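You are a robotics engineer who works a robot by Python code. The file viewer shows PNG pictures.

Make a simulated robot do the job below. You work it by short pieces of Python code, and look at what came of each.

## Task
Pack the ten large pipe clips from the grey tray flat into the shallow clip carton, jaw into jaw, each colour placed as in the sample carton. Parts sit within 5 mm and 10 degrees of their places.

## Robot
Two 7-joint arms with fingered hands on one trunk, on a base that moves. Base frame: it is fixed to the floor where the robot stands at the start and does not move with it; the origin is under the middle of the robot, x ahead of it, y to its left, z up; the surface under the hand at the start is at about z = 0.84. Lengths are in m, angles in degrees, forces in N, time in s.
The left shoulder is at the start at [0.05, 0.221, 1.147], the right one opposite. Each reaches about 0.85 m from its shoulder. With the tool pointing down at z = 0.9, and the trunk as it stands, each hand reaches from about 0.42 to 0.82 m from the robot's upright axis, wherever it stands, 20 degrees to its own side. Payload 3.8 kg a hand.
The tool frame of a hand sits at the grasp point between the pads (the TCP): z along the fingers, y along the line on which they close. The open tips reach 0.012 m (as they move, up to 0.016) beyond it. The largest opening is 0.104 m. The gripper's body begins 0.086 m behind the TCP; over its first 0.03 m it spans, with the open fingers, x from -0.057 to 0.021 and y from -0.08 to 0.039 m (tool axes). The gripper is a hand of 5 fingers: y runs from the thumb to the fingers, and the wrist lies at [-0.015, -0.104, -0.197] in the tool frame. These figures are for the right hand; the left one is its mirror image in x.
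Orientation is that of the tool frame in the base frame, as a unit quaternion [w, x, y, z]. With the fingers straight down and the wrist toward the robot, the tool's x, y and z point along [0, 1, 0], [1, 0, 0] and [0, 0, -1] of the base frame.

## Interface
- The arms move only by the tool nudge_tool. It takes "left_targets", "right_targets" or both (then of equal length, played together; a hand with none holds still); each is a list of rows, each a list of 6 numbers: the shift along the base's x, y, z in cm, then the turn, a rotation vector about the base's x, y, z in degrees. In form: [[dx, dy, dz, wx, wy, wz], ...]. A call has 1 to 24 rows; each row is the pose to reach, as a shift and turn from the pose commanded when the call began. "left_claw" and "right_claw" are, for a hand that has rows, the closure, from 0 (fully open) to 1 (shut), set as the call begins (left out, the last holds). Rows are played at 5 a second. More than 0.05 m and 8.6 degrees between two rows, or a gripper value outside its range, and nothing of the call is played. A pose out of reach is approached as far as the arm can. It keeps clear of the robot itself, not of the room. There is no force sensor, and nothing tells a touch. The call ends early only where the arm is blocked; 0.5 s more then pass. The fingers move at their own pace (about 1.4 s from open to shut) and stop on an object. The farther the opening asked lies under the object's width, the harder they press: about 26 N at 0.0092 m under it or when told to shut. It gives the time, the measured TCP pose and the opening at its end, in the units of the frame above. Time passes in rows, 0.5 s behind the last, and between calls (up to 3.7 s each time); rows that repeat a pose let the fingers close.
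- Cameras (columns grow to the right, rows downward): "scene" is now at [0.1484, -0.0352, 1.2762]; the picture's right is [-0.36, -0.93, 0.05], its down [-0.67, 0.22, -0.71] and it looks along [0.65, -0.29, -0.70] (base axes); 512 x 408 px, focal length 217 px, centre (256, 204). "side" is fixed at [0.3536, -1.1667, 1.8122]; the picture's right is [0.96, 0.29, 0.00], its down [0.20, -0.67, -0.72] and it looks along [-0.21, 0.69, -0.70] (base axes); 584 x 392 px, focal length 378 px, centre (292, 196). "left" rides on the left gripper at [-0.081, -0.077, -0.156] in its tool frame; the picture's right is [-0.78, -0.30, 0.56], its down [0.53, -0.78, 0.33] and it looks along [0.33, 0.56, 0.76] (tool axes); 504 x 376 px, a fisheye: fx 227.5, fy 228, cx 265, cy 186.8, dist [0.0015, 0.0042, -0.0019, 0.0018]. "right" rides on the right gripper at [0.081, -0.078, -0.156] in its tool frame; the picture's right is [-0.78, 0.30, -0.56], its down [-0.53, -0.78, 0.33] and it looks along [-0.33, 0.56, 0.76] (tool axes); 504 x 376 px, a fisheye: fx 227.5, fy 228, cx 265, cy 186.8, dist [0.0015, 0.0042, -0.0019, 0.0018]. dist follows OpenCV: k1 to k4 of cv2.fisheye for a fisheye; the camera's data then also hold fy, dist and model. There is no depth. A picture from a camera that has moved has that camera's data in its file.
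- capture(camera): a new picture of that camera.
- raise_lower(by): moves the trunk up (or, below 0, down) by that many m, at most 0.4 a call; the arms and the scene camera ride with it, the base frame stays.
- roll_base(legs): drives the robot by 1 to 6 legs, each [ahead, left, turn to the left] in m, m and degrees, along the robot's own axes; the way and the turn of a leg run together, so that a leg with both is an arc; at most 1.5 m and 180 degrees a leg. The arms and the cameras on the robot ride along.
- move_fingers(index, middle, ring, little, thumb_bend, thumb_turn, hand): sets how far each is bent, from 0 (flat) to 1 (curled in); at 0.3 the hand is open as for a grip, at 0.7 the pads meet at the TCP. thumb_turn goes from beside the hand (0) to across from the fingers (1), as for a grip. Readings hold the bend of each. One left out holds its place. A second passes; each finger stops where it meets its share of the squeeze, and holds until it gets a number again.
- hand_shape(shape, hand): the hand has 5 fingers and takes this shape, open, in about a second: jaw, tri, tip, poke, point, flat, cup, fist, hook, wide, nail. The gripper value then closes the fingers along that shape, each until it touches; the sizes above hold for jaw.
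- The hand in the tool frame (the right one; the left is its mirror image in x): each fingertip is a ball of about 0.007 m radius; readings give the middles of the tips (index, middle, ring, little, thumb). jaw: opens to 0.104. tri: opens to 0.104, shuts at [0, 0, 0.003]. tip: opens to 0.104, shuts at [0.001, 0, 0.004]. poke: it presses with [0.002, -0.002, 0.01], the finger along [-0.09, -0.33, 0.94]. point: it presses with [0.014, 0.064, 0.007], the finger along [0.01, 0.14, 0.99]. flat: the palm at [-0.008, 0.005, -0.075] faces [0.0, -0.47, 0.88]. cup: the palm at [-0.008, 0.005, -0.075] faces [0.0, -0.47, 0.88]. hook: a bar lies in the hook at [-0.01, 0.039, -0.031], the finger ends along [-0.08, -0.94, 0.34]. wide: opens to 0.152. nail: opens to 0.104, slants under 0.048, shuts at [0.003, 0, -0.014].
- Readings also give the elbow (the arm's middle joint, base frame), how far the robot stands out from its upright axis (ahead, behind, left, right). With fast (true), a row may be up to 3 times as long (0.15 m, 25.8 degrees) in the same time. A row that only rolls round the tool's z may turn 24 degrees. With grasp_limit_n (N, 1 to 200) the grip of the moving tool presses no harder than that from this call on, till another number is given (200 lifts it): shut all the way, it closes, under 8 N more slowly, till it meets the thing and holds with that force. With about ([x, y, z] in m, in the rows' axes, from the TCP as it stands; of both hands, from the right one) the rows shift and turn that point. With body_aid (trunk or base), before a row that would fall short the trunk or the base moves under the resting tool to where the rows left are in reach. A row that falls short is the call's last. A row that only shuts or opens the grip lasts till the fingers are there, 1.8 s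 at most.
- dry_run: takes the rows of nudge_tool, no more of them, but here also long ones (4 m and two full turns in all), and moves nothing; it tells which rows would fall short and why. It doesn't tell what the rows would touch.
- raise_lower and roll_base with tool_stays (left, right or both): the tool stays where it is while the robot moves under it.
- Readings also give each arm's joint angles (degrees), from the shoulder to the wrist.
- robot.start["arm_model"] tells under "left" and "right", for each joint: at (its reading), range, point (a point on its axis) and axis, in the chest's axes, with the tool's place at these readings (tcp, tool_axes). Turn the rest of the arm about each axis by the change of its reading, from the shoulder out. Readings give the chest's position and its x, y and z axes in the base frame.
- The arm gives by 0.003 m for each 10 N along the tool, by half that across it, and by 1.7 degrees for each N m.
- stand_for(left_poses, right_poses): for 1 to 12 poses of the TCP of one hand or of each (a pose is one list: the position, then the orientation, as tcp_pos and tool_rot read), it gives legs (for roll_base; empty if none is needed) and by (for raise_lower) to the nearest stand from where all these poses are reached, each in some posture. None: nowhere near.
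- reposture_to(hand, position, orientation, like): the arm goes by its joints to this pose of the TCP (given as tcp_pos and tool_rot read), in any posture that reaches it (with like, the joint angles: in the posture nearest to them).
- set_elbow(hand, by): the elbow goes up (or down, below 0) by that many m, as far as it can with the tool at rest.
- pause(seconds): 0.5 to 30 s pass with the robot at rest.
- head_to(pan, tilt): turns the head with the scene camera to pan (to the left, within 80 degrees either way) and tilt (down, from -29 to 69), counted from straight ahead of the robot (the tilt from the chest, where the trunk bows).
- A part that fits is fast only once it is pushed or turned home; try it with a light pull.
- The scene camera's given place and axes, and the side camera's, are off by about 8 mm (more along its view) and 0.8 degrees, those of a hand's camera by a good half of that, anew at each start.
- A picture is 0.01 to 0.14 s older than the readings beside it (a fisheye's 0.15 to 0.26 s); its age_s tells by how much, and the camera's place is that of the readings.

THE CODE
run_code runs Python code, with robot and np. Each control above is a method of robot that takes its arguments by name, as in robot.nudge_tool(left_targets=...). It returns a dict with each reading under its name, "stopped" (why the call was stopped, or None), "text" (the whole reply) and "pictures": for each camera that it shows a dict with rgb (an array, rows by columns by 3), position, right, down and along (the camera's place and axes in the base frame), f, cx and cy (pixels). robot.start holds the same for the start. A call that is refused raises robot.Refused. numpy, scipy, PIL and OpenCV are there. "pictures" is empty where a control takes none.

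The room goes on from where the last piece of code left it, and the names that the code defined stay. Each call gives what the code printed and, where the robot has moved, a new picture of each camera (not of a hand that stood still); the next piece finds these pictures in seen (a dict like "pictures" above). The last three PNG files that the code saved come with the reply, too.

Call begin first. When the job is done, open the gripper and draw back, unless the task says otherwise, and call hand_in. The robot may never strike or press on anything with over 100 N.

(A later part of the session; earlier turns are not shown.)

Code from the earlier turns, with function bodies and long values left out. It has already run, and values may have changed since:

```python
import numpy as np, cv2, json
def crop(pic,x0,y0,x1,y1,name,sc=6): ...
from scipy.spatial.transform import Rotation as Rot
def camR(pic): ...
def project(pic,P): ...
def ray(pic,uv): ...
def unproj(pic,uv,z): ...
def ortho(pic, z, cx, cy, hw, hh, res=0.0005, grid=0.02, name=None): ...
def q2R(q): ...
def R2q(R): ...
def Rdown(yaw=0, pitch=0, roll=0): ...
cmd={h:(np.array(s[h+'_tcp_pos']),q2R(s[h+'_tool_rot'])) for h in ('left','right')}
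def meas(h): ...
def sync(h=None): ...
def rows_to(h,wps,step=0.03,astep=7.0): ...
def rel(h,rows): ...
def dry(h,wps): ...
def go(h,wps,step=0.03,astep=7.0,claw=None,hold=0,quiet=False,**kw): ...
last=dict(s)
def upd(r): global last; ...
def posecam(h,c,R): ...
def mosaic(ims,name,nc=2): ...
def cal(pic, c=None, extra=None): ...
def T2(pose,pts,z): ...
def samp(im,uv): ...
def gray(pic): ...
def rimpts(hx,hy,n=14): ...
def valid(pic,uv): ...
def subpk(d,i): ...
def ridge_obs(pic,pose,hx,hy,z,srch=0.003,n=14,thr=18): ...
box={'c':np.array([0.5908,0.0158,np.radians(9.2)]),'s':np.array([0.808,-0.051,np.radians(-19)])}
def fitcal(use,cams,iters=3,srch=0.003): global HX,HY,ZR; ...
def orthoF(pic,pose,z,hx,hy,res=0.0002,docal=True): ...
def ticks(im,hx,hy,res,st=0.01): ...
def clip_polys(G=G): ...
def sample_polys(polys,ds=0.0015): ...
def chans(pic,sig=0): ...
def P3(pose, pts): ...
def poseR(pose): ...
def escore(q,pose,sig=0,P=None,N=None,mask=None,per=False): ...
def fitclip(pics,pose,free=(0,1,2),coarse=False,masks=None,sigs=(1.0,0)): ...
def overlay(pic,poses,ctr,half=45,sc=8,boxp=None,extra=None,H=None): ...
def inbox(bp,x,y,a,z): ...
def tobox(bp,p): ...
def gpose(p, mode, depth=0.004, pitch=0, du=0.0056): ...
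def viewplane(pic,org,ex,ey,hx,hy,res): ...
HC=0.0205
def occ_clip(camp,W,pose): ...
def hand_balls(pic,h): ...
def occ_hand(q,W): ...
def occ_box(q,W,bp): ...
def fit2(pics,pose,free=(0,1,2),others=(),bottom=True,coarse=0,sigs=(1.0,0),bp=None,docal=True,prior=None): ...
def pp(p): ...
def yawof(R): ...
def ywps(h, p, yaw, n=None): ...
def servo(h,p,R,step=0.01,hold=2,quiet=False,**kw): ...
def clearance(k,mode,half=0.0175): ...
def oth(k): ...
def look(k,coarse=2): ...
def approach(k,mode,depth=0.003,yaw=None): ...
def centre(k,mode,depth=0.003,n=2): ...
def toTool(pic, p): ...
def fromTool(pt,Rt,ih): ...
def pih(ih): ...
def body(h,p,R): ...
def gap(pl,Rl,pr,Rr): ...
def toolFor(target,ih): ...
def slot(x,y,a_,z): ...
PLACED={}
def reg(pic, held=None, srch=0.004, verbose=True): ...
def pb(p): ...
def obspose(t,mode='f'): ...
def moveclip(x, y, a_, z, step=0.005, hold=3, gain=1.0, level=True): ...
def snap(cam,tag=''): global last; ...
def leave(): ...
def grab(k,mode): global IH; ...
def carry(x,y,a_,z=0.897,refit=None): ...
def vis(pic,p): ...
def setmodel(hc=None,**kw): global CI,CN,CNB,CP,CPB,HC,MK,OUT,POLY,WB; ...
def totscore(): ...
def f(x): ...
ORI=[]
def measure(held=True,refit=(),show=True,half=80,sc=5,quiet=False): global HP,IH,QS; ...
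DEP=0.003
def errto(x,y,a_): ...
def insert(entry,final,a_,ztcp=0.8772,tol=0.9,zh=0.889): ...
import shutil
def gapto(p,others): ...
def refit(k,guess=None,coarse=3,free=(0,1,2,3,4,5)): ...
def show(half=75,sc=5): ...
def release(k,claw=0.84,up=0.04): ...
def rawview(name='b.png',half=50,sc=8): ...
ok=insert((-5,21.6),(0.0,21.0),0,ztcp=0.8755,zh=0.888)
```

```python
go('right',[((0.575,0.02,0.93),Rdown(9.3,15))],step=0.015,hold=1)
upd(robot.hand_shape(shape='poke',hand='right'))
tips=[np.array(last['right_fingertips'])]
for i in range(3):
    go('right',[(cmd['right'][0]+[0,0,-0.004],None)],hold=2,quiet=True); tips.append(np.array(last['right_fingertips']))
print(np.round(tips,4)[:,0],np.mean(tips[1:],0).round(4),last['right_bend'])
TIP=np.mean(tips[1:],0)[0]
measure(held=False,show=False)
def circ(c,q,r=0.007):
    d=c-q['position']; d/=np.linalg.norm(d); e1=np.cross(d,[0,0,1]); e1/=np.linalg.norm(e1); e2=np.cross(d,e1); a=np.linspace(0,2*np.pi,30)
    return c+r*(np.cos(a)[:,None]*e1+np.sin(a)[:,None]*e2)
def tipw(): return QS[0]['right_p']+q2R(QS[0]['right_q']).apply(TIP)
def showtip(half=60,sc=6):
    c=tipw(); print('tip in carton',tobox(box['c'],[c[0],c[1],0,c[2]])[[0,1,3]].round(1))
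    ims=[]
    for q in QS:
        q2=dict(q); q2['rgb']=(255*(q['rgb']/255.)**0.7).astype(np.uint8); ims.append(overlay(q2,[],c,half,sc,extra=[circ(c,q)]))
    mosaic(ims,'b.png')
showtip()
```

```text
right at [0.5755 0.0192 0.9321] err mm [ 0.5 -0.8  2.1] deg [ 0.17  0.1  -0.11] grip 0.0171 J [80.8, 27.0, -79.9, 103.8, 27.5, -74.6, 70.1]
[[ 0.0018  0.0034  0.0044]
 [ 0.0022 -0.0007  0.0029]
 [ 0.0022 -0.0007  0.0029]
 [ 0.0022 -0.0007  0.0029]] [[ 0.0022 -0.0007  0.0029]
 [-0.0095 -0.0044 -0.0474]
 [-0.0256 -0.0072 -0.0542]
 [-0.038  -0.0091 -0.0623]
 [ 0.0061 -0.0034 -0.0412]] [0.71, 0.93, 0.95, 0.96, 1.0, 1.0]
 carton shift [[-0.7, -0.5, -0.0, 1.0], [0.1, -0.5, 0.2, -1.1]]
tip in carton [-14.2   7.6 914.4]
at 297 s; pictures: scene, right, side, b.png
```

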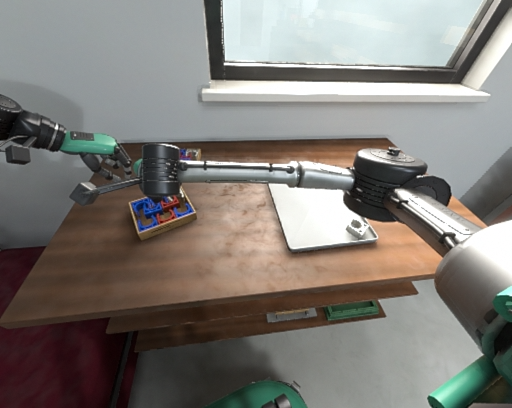

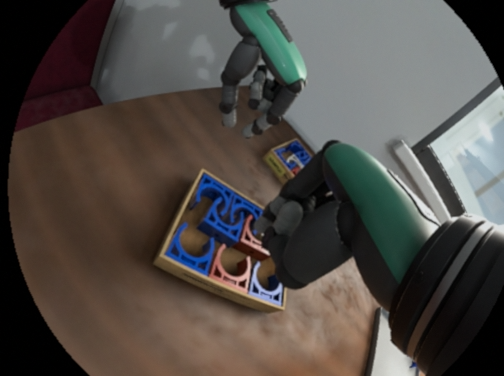

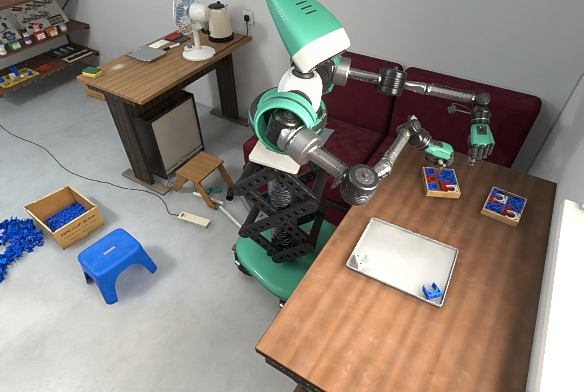

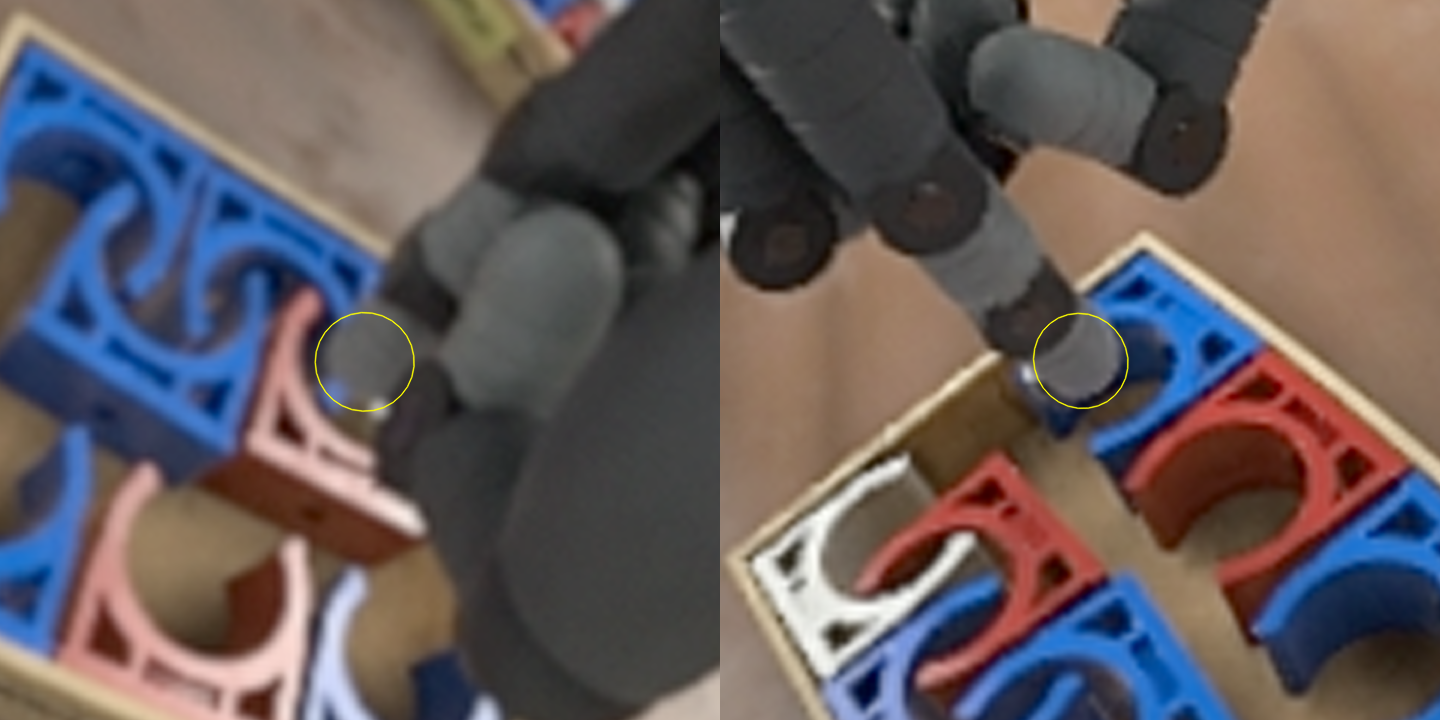

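```python
def tipto(x,y,z,step=0.004,hold=2):
    d=T2(box['c'],[x/1000,y/1000],z)-tipw()
    go('right',[(cmd['right'][0]+d,None)],step=step,hold=hold,quiet=True)
def tiprel(dx,dy,dz,step=0.002,hold=2):
    d=Rot.from_rotvec([0,0,box['c'][2]]).apply([dx/1000,dy/1000,dz/1000])
    go('right',[(cmd['right'][0]+d,None)],step=step,hold=hold,quiet=True)
tipto(-11.8,21.4,0.878,0.01); measure(held=False,show=False); showtip()
tipto(-11.8,21.4,0.8745); measure(held=False,show=False); showtip(); shutil.copy('b.png','c.png')
tipto(-11.8,21.4,0.864,0.003); measure(held=False,show=False); refit(2,coarse=2); showtip()
```

```text
carton shift [[-1.5, -0.2, 0.2, 1.6], [-0.1, -0.5, 0.2, -0.7]]
tip in carton [-11.1  20.7 876.7]
 carton shift [[-1.4, -0.4, 0.2, 1.2], [-0.1, -0.5, 0.2, -0.7]]
tip in carton [-11.7  21.1 874.8]
 carton shift [[-2.1, -1.2, 0.1, -0.0], [-0.1, -0.4, 0.2, -0.8]]
2 [ -3.3  22.3  -4.5 864.5] 4.91 | free [ -3.3  22.4  -4.7 864.8  -0.9   0.4] 4.94
tip in carton [-11.6  22.5 865.2]
at 301 s; pictures: scene, right, side, c.png, b.png
```

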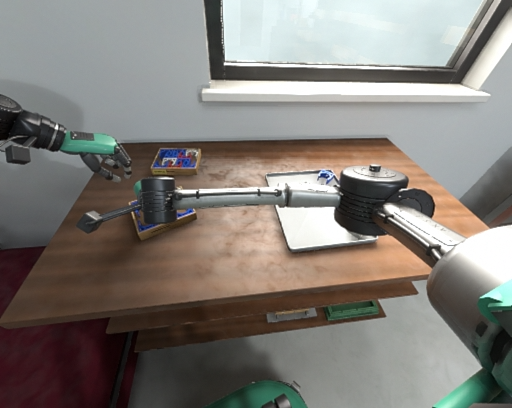

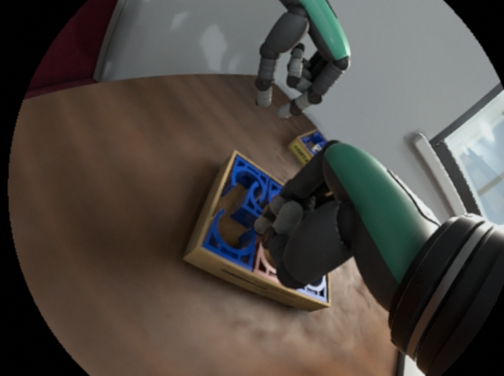

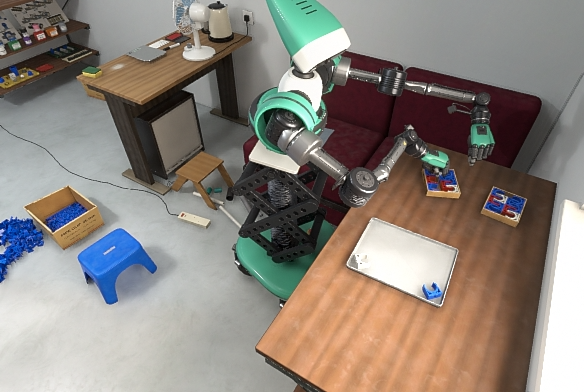

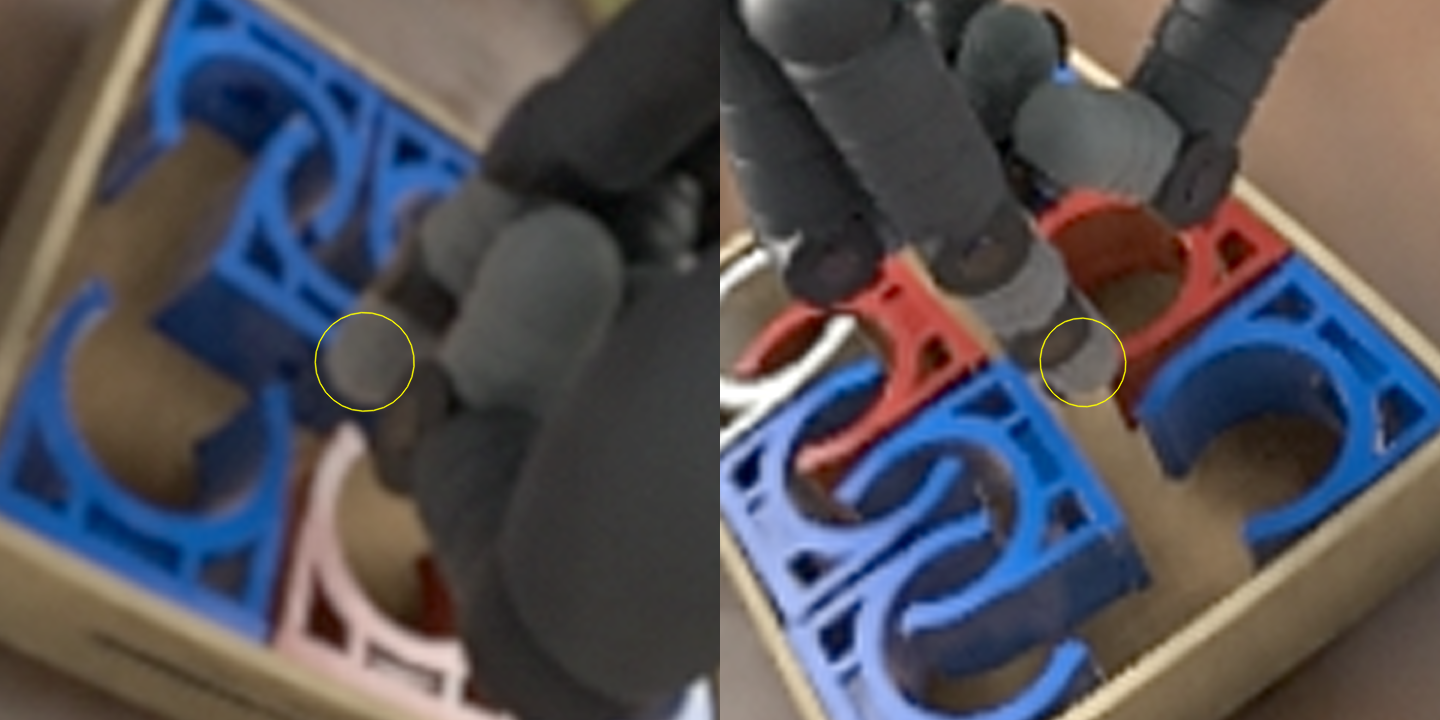

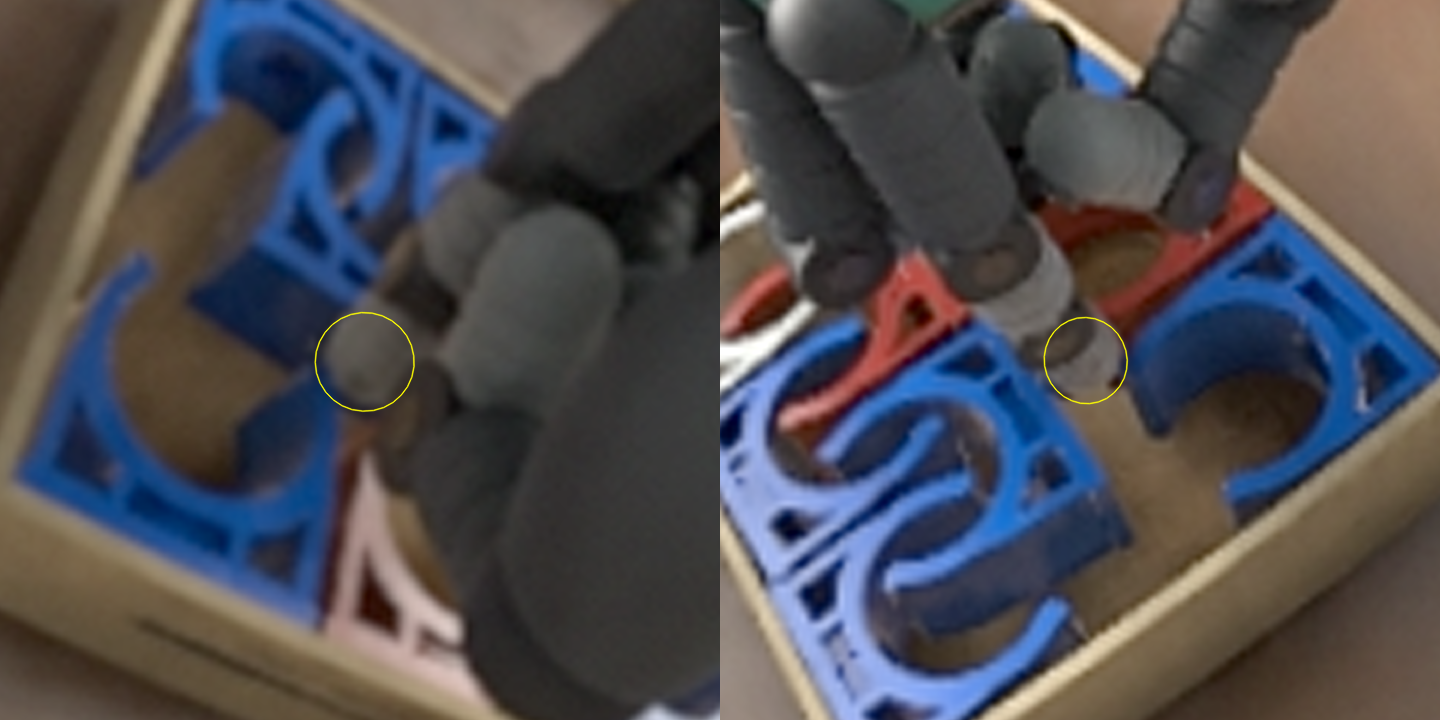

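```python
def pushstep(k,dx,dy=0,dz=0):
    tiprel(dx,dy,dz); measure(held=False,show=False); refit(k,coarse=3); showtip()
pushstep(2,3,-1,-2)
pushstep(2,2)
```

```text
carton shift [[-0.9, -0.2, 0.2, 1.5], [0.0, -0.5, 0.2, -0.8]]
2 [ -1.8  22.2  -4.7 864.5] 4.84 | free [ -1.8  22.3  -4.9 864.9  -1.    0.7] 4.87
tip in carton [ -9.9  21.9 862. ]
 carton shift [[-0.8, -0.5, 0.2, 1.3], [0.3, -0.4, 0.1, -0.6]]
2 [  0.2  22.   -5.1 864.5] 4.81 | free [  0.2  22.2  -5.4 864.9  -0.8   0.7] 4.85
tip in carton [ -7.5  21.6 862.5]
at 302 s; pictures: scene, right, side, b.png
```

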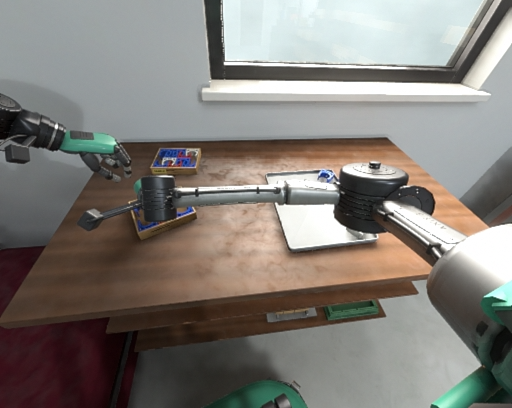

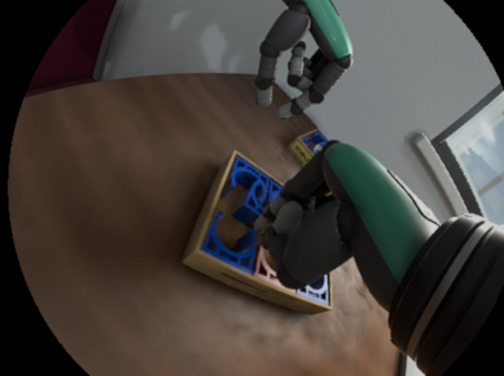

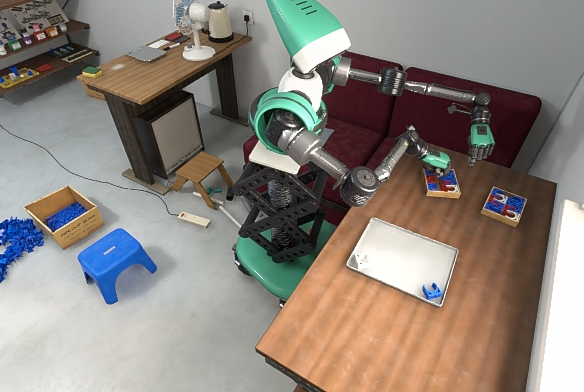

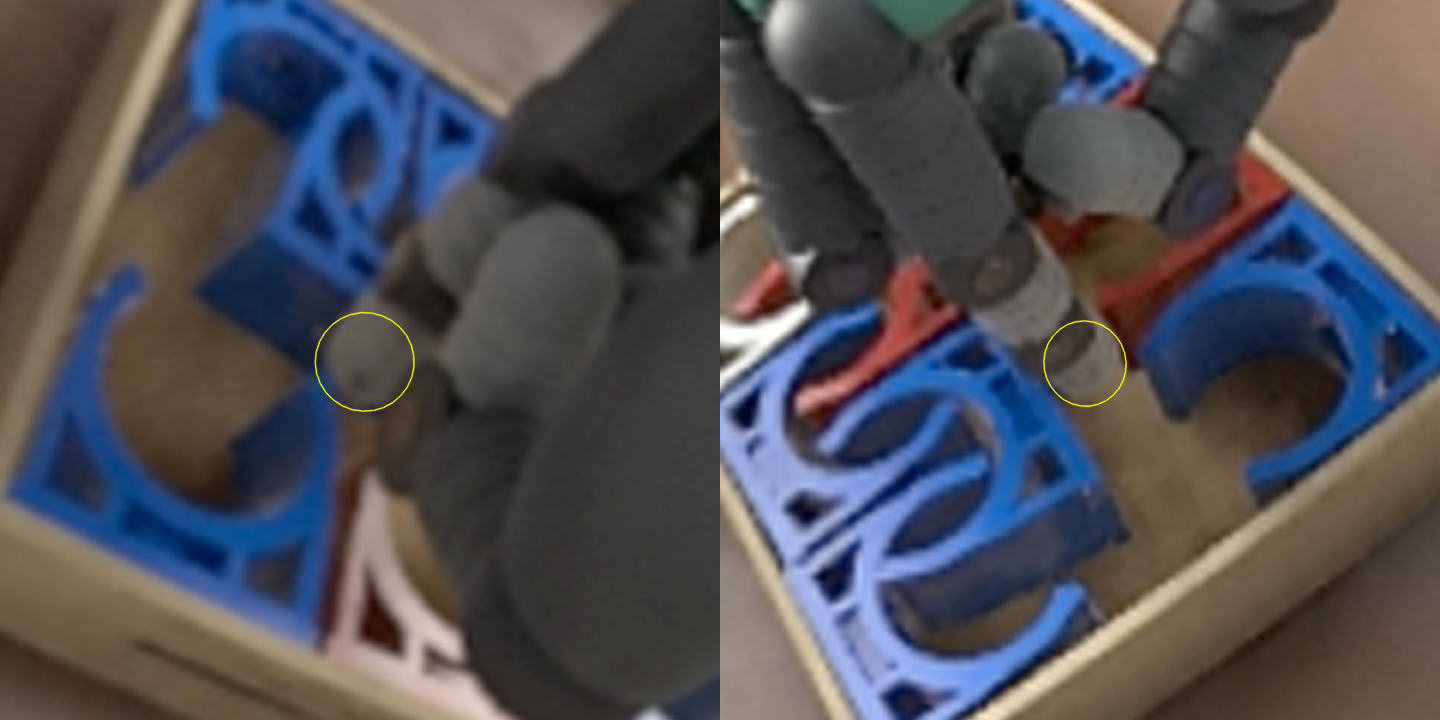

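```python
tiprel(-1.2,0,0,hold=0); tiprel(0,-10,0,step=0.003,hold=0)
pushstep(2,2.0)
pushstep(2,1.3)
```

```text
carton shift [[-0.5, -0.9, 0.2, 1.3], [0.2, -0.4, 0.1, -0.8]]
2 [  1.8  21.4  -3.  864.5] 5.01 | free [  1.8  21.5  -3.2 864.7  -0.6   0.6] 5.03
tip in carton [ -6.8  11.3 862.6]
 carton shift [[-0.4, -0.8, 0.2, 1.2], [0.3, -0.5, 0.1, -0.8]]
2 [  2.4  21.4  -2.7 864.5] 4.84 | free [  2.3  21.6  -2.7 864.8  -0.7  -0.1] 4.87
tip in carton [ -6.1  11.1 862.5]
at 305 s; pictures: scene, right, side, b.png
```

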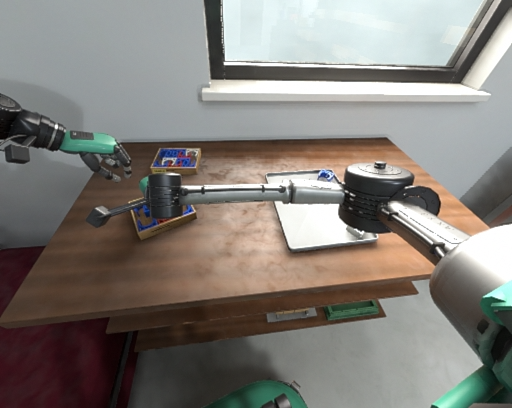

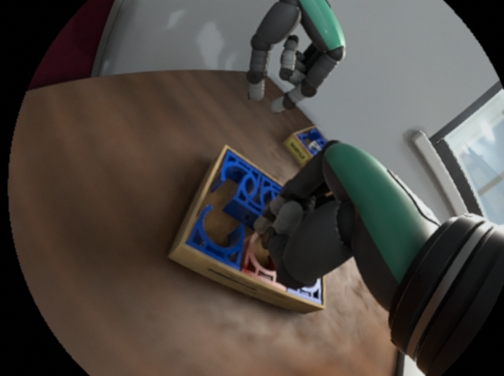

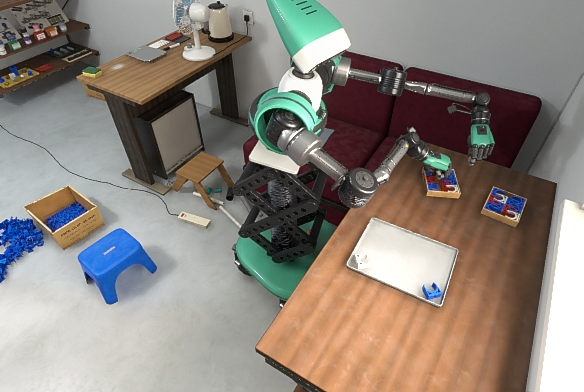

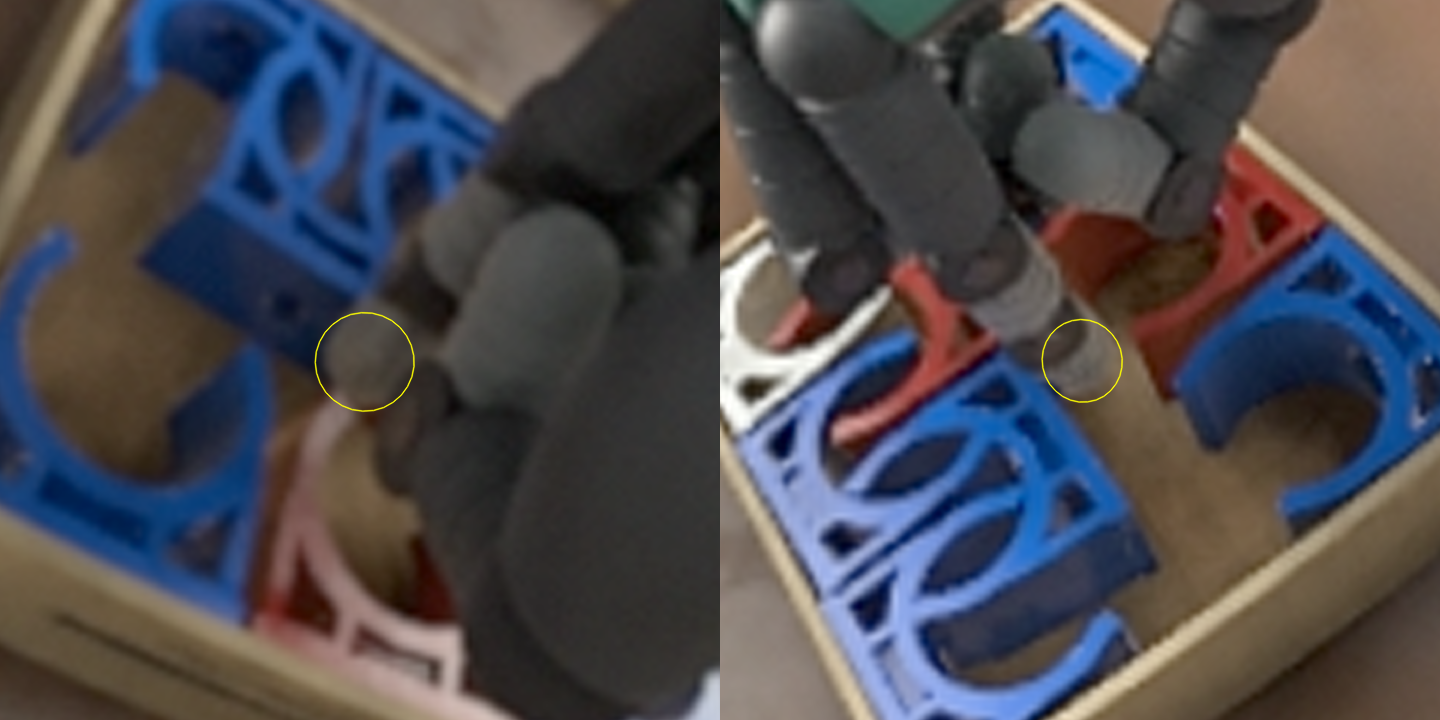

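```python
tiprel(-1.5,0,0,hold=0); tiprel(0,0,16,step=0.005,hold=0); tiprel(-3,-33.5,0,step=0.01)
measure(held=False,show=False); showtip()
tipto(-10.8,-22.2,0.8745); measure(held=False,show=False); showtip()
tipto(-10.8,-22.2,0.863,0.003); measure(held=False,show=False); refit(1,coarse=2); showtip()
pushstep(1,3)
pushstep(1,1.8)
```

```text
carton shift [[-1.0, -0.5, 0.0, 0.6], [0.3, -0.3, 0.1, -0.9]]
tip in carton [ -9.8 -21.7 879.4]
 carton shift [[-0.2, -1.1, 0.0, 0.9], [0.3, -0.5, 0.1, -0.8]]
tip in carton [-11.4 -22.3 873.5]
 carton shift [[-1.3, -1.3, 0.0, 2.1], [0.3, -0.5, 0.1, -0.8]]
1 [ -1.4 -22.7   0.1 864.5] 5.04 | free [ -1.4 -22.7   0.1 864.6  -0.9   0.4] 5.09
tip in carton [-10.  -22.2 862.3]
 carton shift [[-0.8, -1.0, 0.1, 1.6], [0.4, -0.5, 0.1, -0.8]]
1 [  1.2 -22.7   0.3 864.5] 5.2 | free [  1.2 -22.8   0.3 864.4  -0.8  -0.1] 5.23
tip in carton [ -7.1 -22.5 862.6]
 carton shift [[-0.4, -0.2, 0.1, 1.0], [0.4, -0.4, 0.2, -0.8]]
1 [  1.8 -22.5  -0.7 864.5] 5.17 | free [  1.8 -22.5  -1.1 864.6  -0.8   0.9] 5.2
tip in carton [ -5.7 -23.2 863.7]
at 312 s; pictures: scene, right, side, b.png
```

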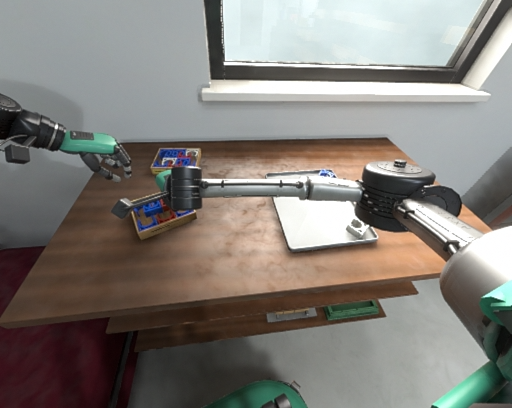

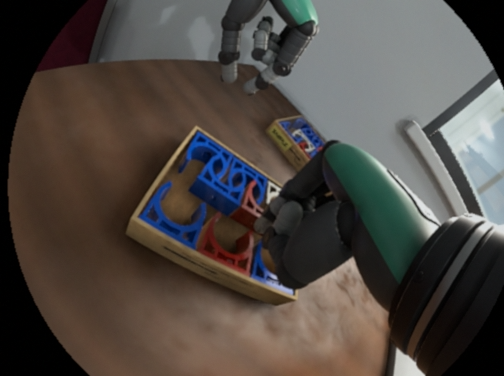

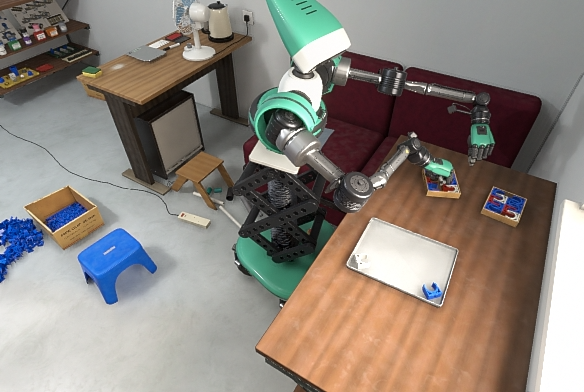

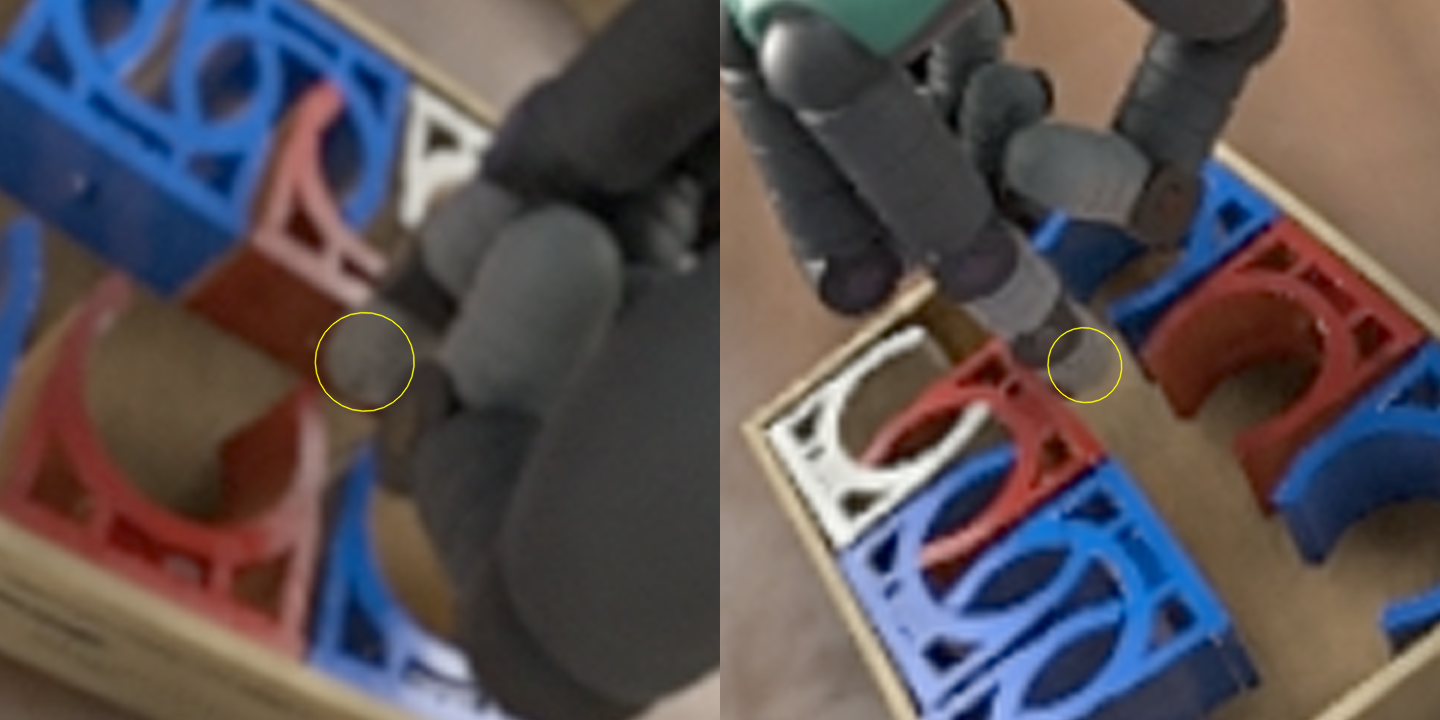

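```python
pushstep(1,1.0)
tiprel(-2,0,0,hold=0); tiprel(0,0,16,step=0.005,hold=0)
go('right',[((0.64,-0.07,0.93),Rdown(9.3,0))],step=0.015,astep=4,hold=2)
measure(held=False,refit=list(PLACED))
def best_place(y0,a0,others):
    def f(x):
        g=gapto(slot(x[0],y0+x[1],a0+x[2],0.8645),others); return -min(g.values()) if g else -6
    best=min(((f([x,dy,da]),x,dy,da) for x in np.arange(-2,1.6,0.5) for dy in(-1,-0.5,0,0.5,1) for da in(-2,-1,0,1)))
    x=best[1:]; print('best',x[0],y0+x[1],a0+x[2],gapto(slot(x[0],y0+x[1],a0+x[2],0.8645),others))
best_place(21.5,180,PLACED); best_place(-22,180,PLACED)
```

```text
carton shift [[-0.2, -0.1, 0.1, 1.4], [0.6, -0.4, 0.2, -0.8]]
1 [  2.4 -22.6  -0.6 864.5] 5.2 | free [  2.4 -22.6  -1.  864.7  -0.8   0.8] 5.24
tip in carton [ -5.3 -23.3 863. ]
right at [ 0.6399 -0.0704  0.9303] err mm [-0.1 -0.4  0.3] deg [-0.01  0.16 -0.06] grip 0.0001 J [86.4, 29.7, -76.8, 83.1, 53.4, -69.1, 46.0]
 carton shift [[-0.5, -1.7, 0.1, 0.6], [0.5, -0.3, 0.2, -0.8]]
 placed 4 [-54.6  43.6  -0.1 864.5] score 4.95 moved 0.5
 placed 5 [-54.5 -43.9   1.1 864.5] score 5.42 moved 0.1
 placed 6 [-54.8  -0.5   0.4 864.5] score 5.00 moved 0.1
 placed 7 [ 54.7  42.7 181.6 864.5] score 5.01 moved 0.1
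 placed 8 [ 53.8 -43.4 181.6 864.5] score 7.08 moved 0.1
 placed 9 [ 54.1  -0.1 182.1 864.5] score 4.65 moved 0.3
 placed 1 [  2.5 -22.6  -0.4 864.5] score 4.40 moved 0.1
 placed 2 [  2.8  21.2  -1.9 864.5] score 4.63 moved 0.4
best 0.5 20.5 178 {4: np.float64(2.5), 6: np.float64(2.2), 1: np.float64(3.2), 2: np.float64(2.2)}
best 0.0 -22 180 {5: np.float64(2.4), 6: np.float64(2.3), 1: np.float64(2.3), 2: np.float64(2.5)}
at 317 s; pictures: scene, right, side, b.png, a.png
```

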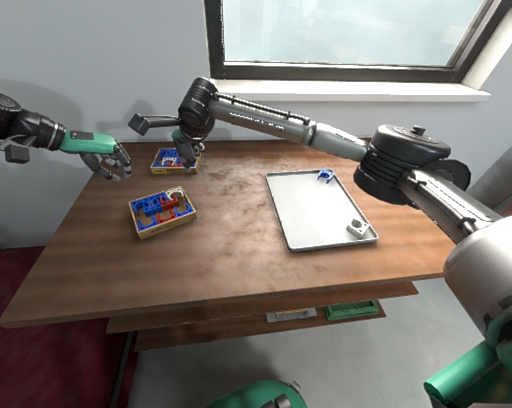

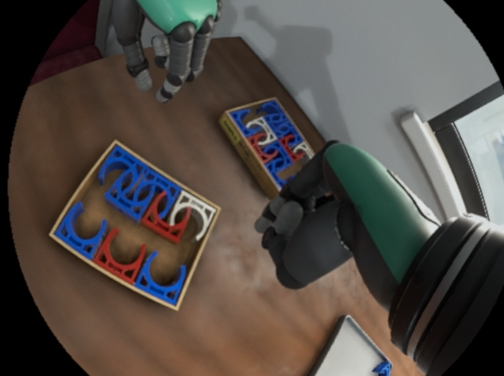

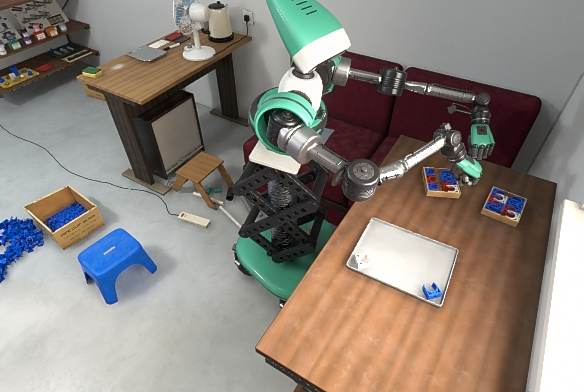

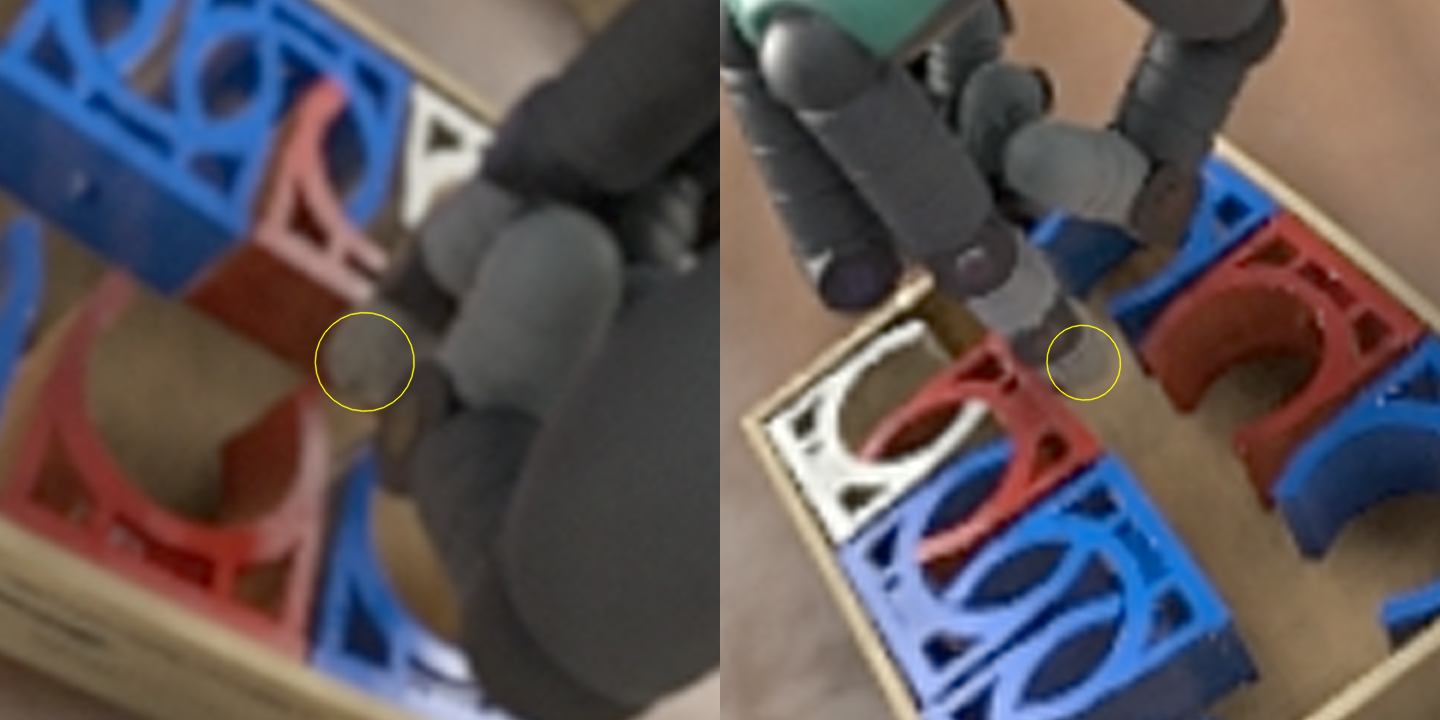

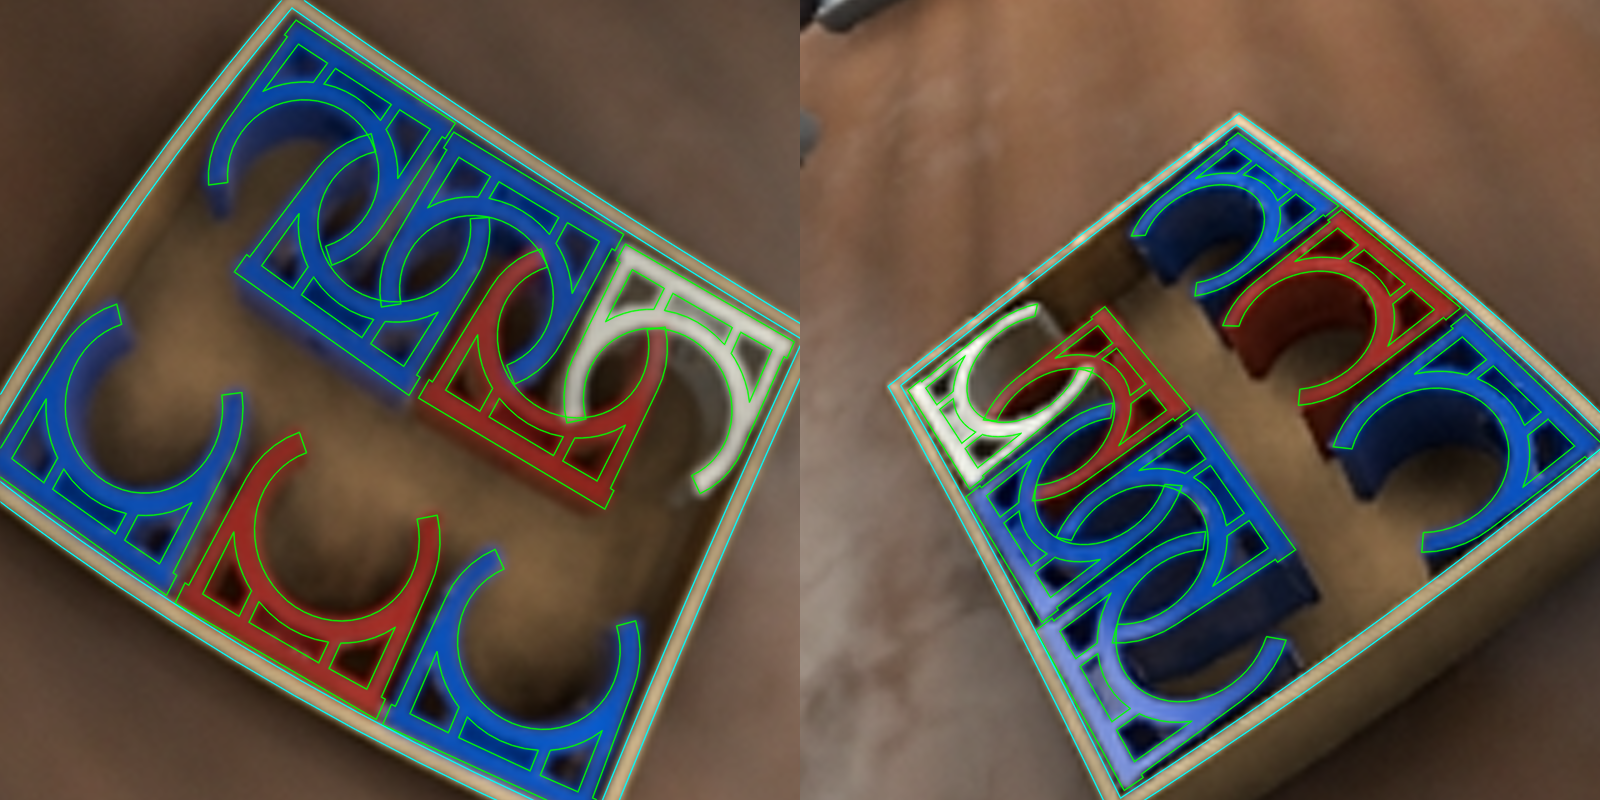

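```python
go('right',[((0.58,-0.16,0.95),Rdown(9))],quiet=True)
upd(robot.hand_shape(shape='tip',hand='right'))
go('right',[(cmd['right'][0],None)],claw=0.8,hold=4,grasp_limit_n=200)
print(last['right_fingertips'],last['right_bend'])
if approach(3,'t',DEP):
    if grab(3,'t'):
        ORI.clear(); carry(0,-22.6,180,refit=[])
```

```text
right at [ 0.5806 -0.1609  0.9509] err mm [ 0.6 -0.9  0.9] deg [-0.01  0.16  0.24] grip 0.0224 J [84.9, 50.6, -73.7, 103.6, 57.9, -70.6, 45.0]
[[0.0001, 0.0179, 0.0043], [-0.0095, -0.0044, -0.0474], [-0.0256, -0.0072, -0.0542], [-0.0357, -0.0076, -0.0623], [0.0001, -0.0174, 0.0034]] [0.62, 0.93, 0.95, 0.96, 0.62, 1.0]
right at [ 0.5784 -0.488   0.8912] err mm [ 0.5  0.6 -0.3] deg [ 0.11  0.03 -0.17] grip 0.0224 J [79.0, 66.3, -74.4, 84.5, 46.3, -79.2, 80.3]
 look 3 (581.1 -494.4 z866.0) 121.6 deg score 4.47 moved 1.0 mm
 look 3 (581.0 -495.2 z866.0) 121.7 deg score 4.23 moved 0.8 mm
right at [ 0.578  -0.4913  0.8665] err mm [ 0.7 -0.5 -0.6] deg [-0.06 -0.12 -0.36] grip 0.0224 J [76.6, 65.7, -74.8, 83.1, 45.3, -76.5, 81.4]
 look 3 (581.2 -494.0 z866.0) 121.6 deg score 4.39 moved 1.2 mm
 off in tool mm [ 1.2 -1.2  0.4] yaw 0.2
 look 3 (580.5 -495.0 z866.0) 121.7 deg score 4.17 moved 1.2 mm
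 off in tool mm [-0.7  0.8  0.7] yaw -0.4
tips [0.0011, 0.0121, 0.0039] [0.0004, -0.0101, 0.003] 0.0075
in hand (7.6 -0.1 z-1.2) -178.9 deg tilt 0.2 0.0 4.07
in hand (7.6 -0.5 z-1.6) 179.8 deg tilt 0.9 -1.4 4.05 0.0075 [0.1849, -0.477, 1.1097]
right at [ 0.5888 -0.0076  0.8981] err mm [ 1.5 -2.  -0.4] deg [0.24 0.09 0.04] grip 0.0075 J [82.7, 26.7, -80.2, 92.7, 44.6, -71.2, 59.6]
[0.3157, -0.3268, 1.0811]
 carton shift [[0.3, -0.9, -0.0, 0.3], [0.6, -1.2, 0.2, -1.0]]
 held: free [  0.4 -22.7 179.9 896.1  -0.1   0.7] 4.03 | used [  0.4 -22.7 179.9 896.1  -0.1   0.7] 4.03 | in hand (7.6 -0.4 z-1.7) 179.6 deg tilt 1.0 -0.6 tcp z 897.6
at 340 s; pictures: scene, right, left, side, b.png, a.png
```

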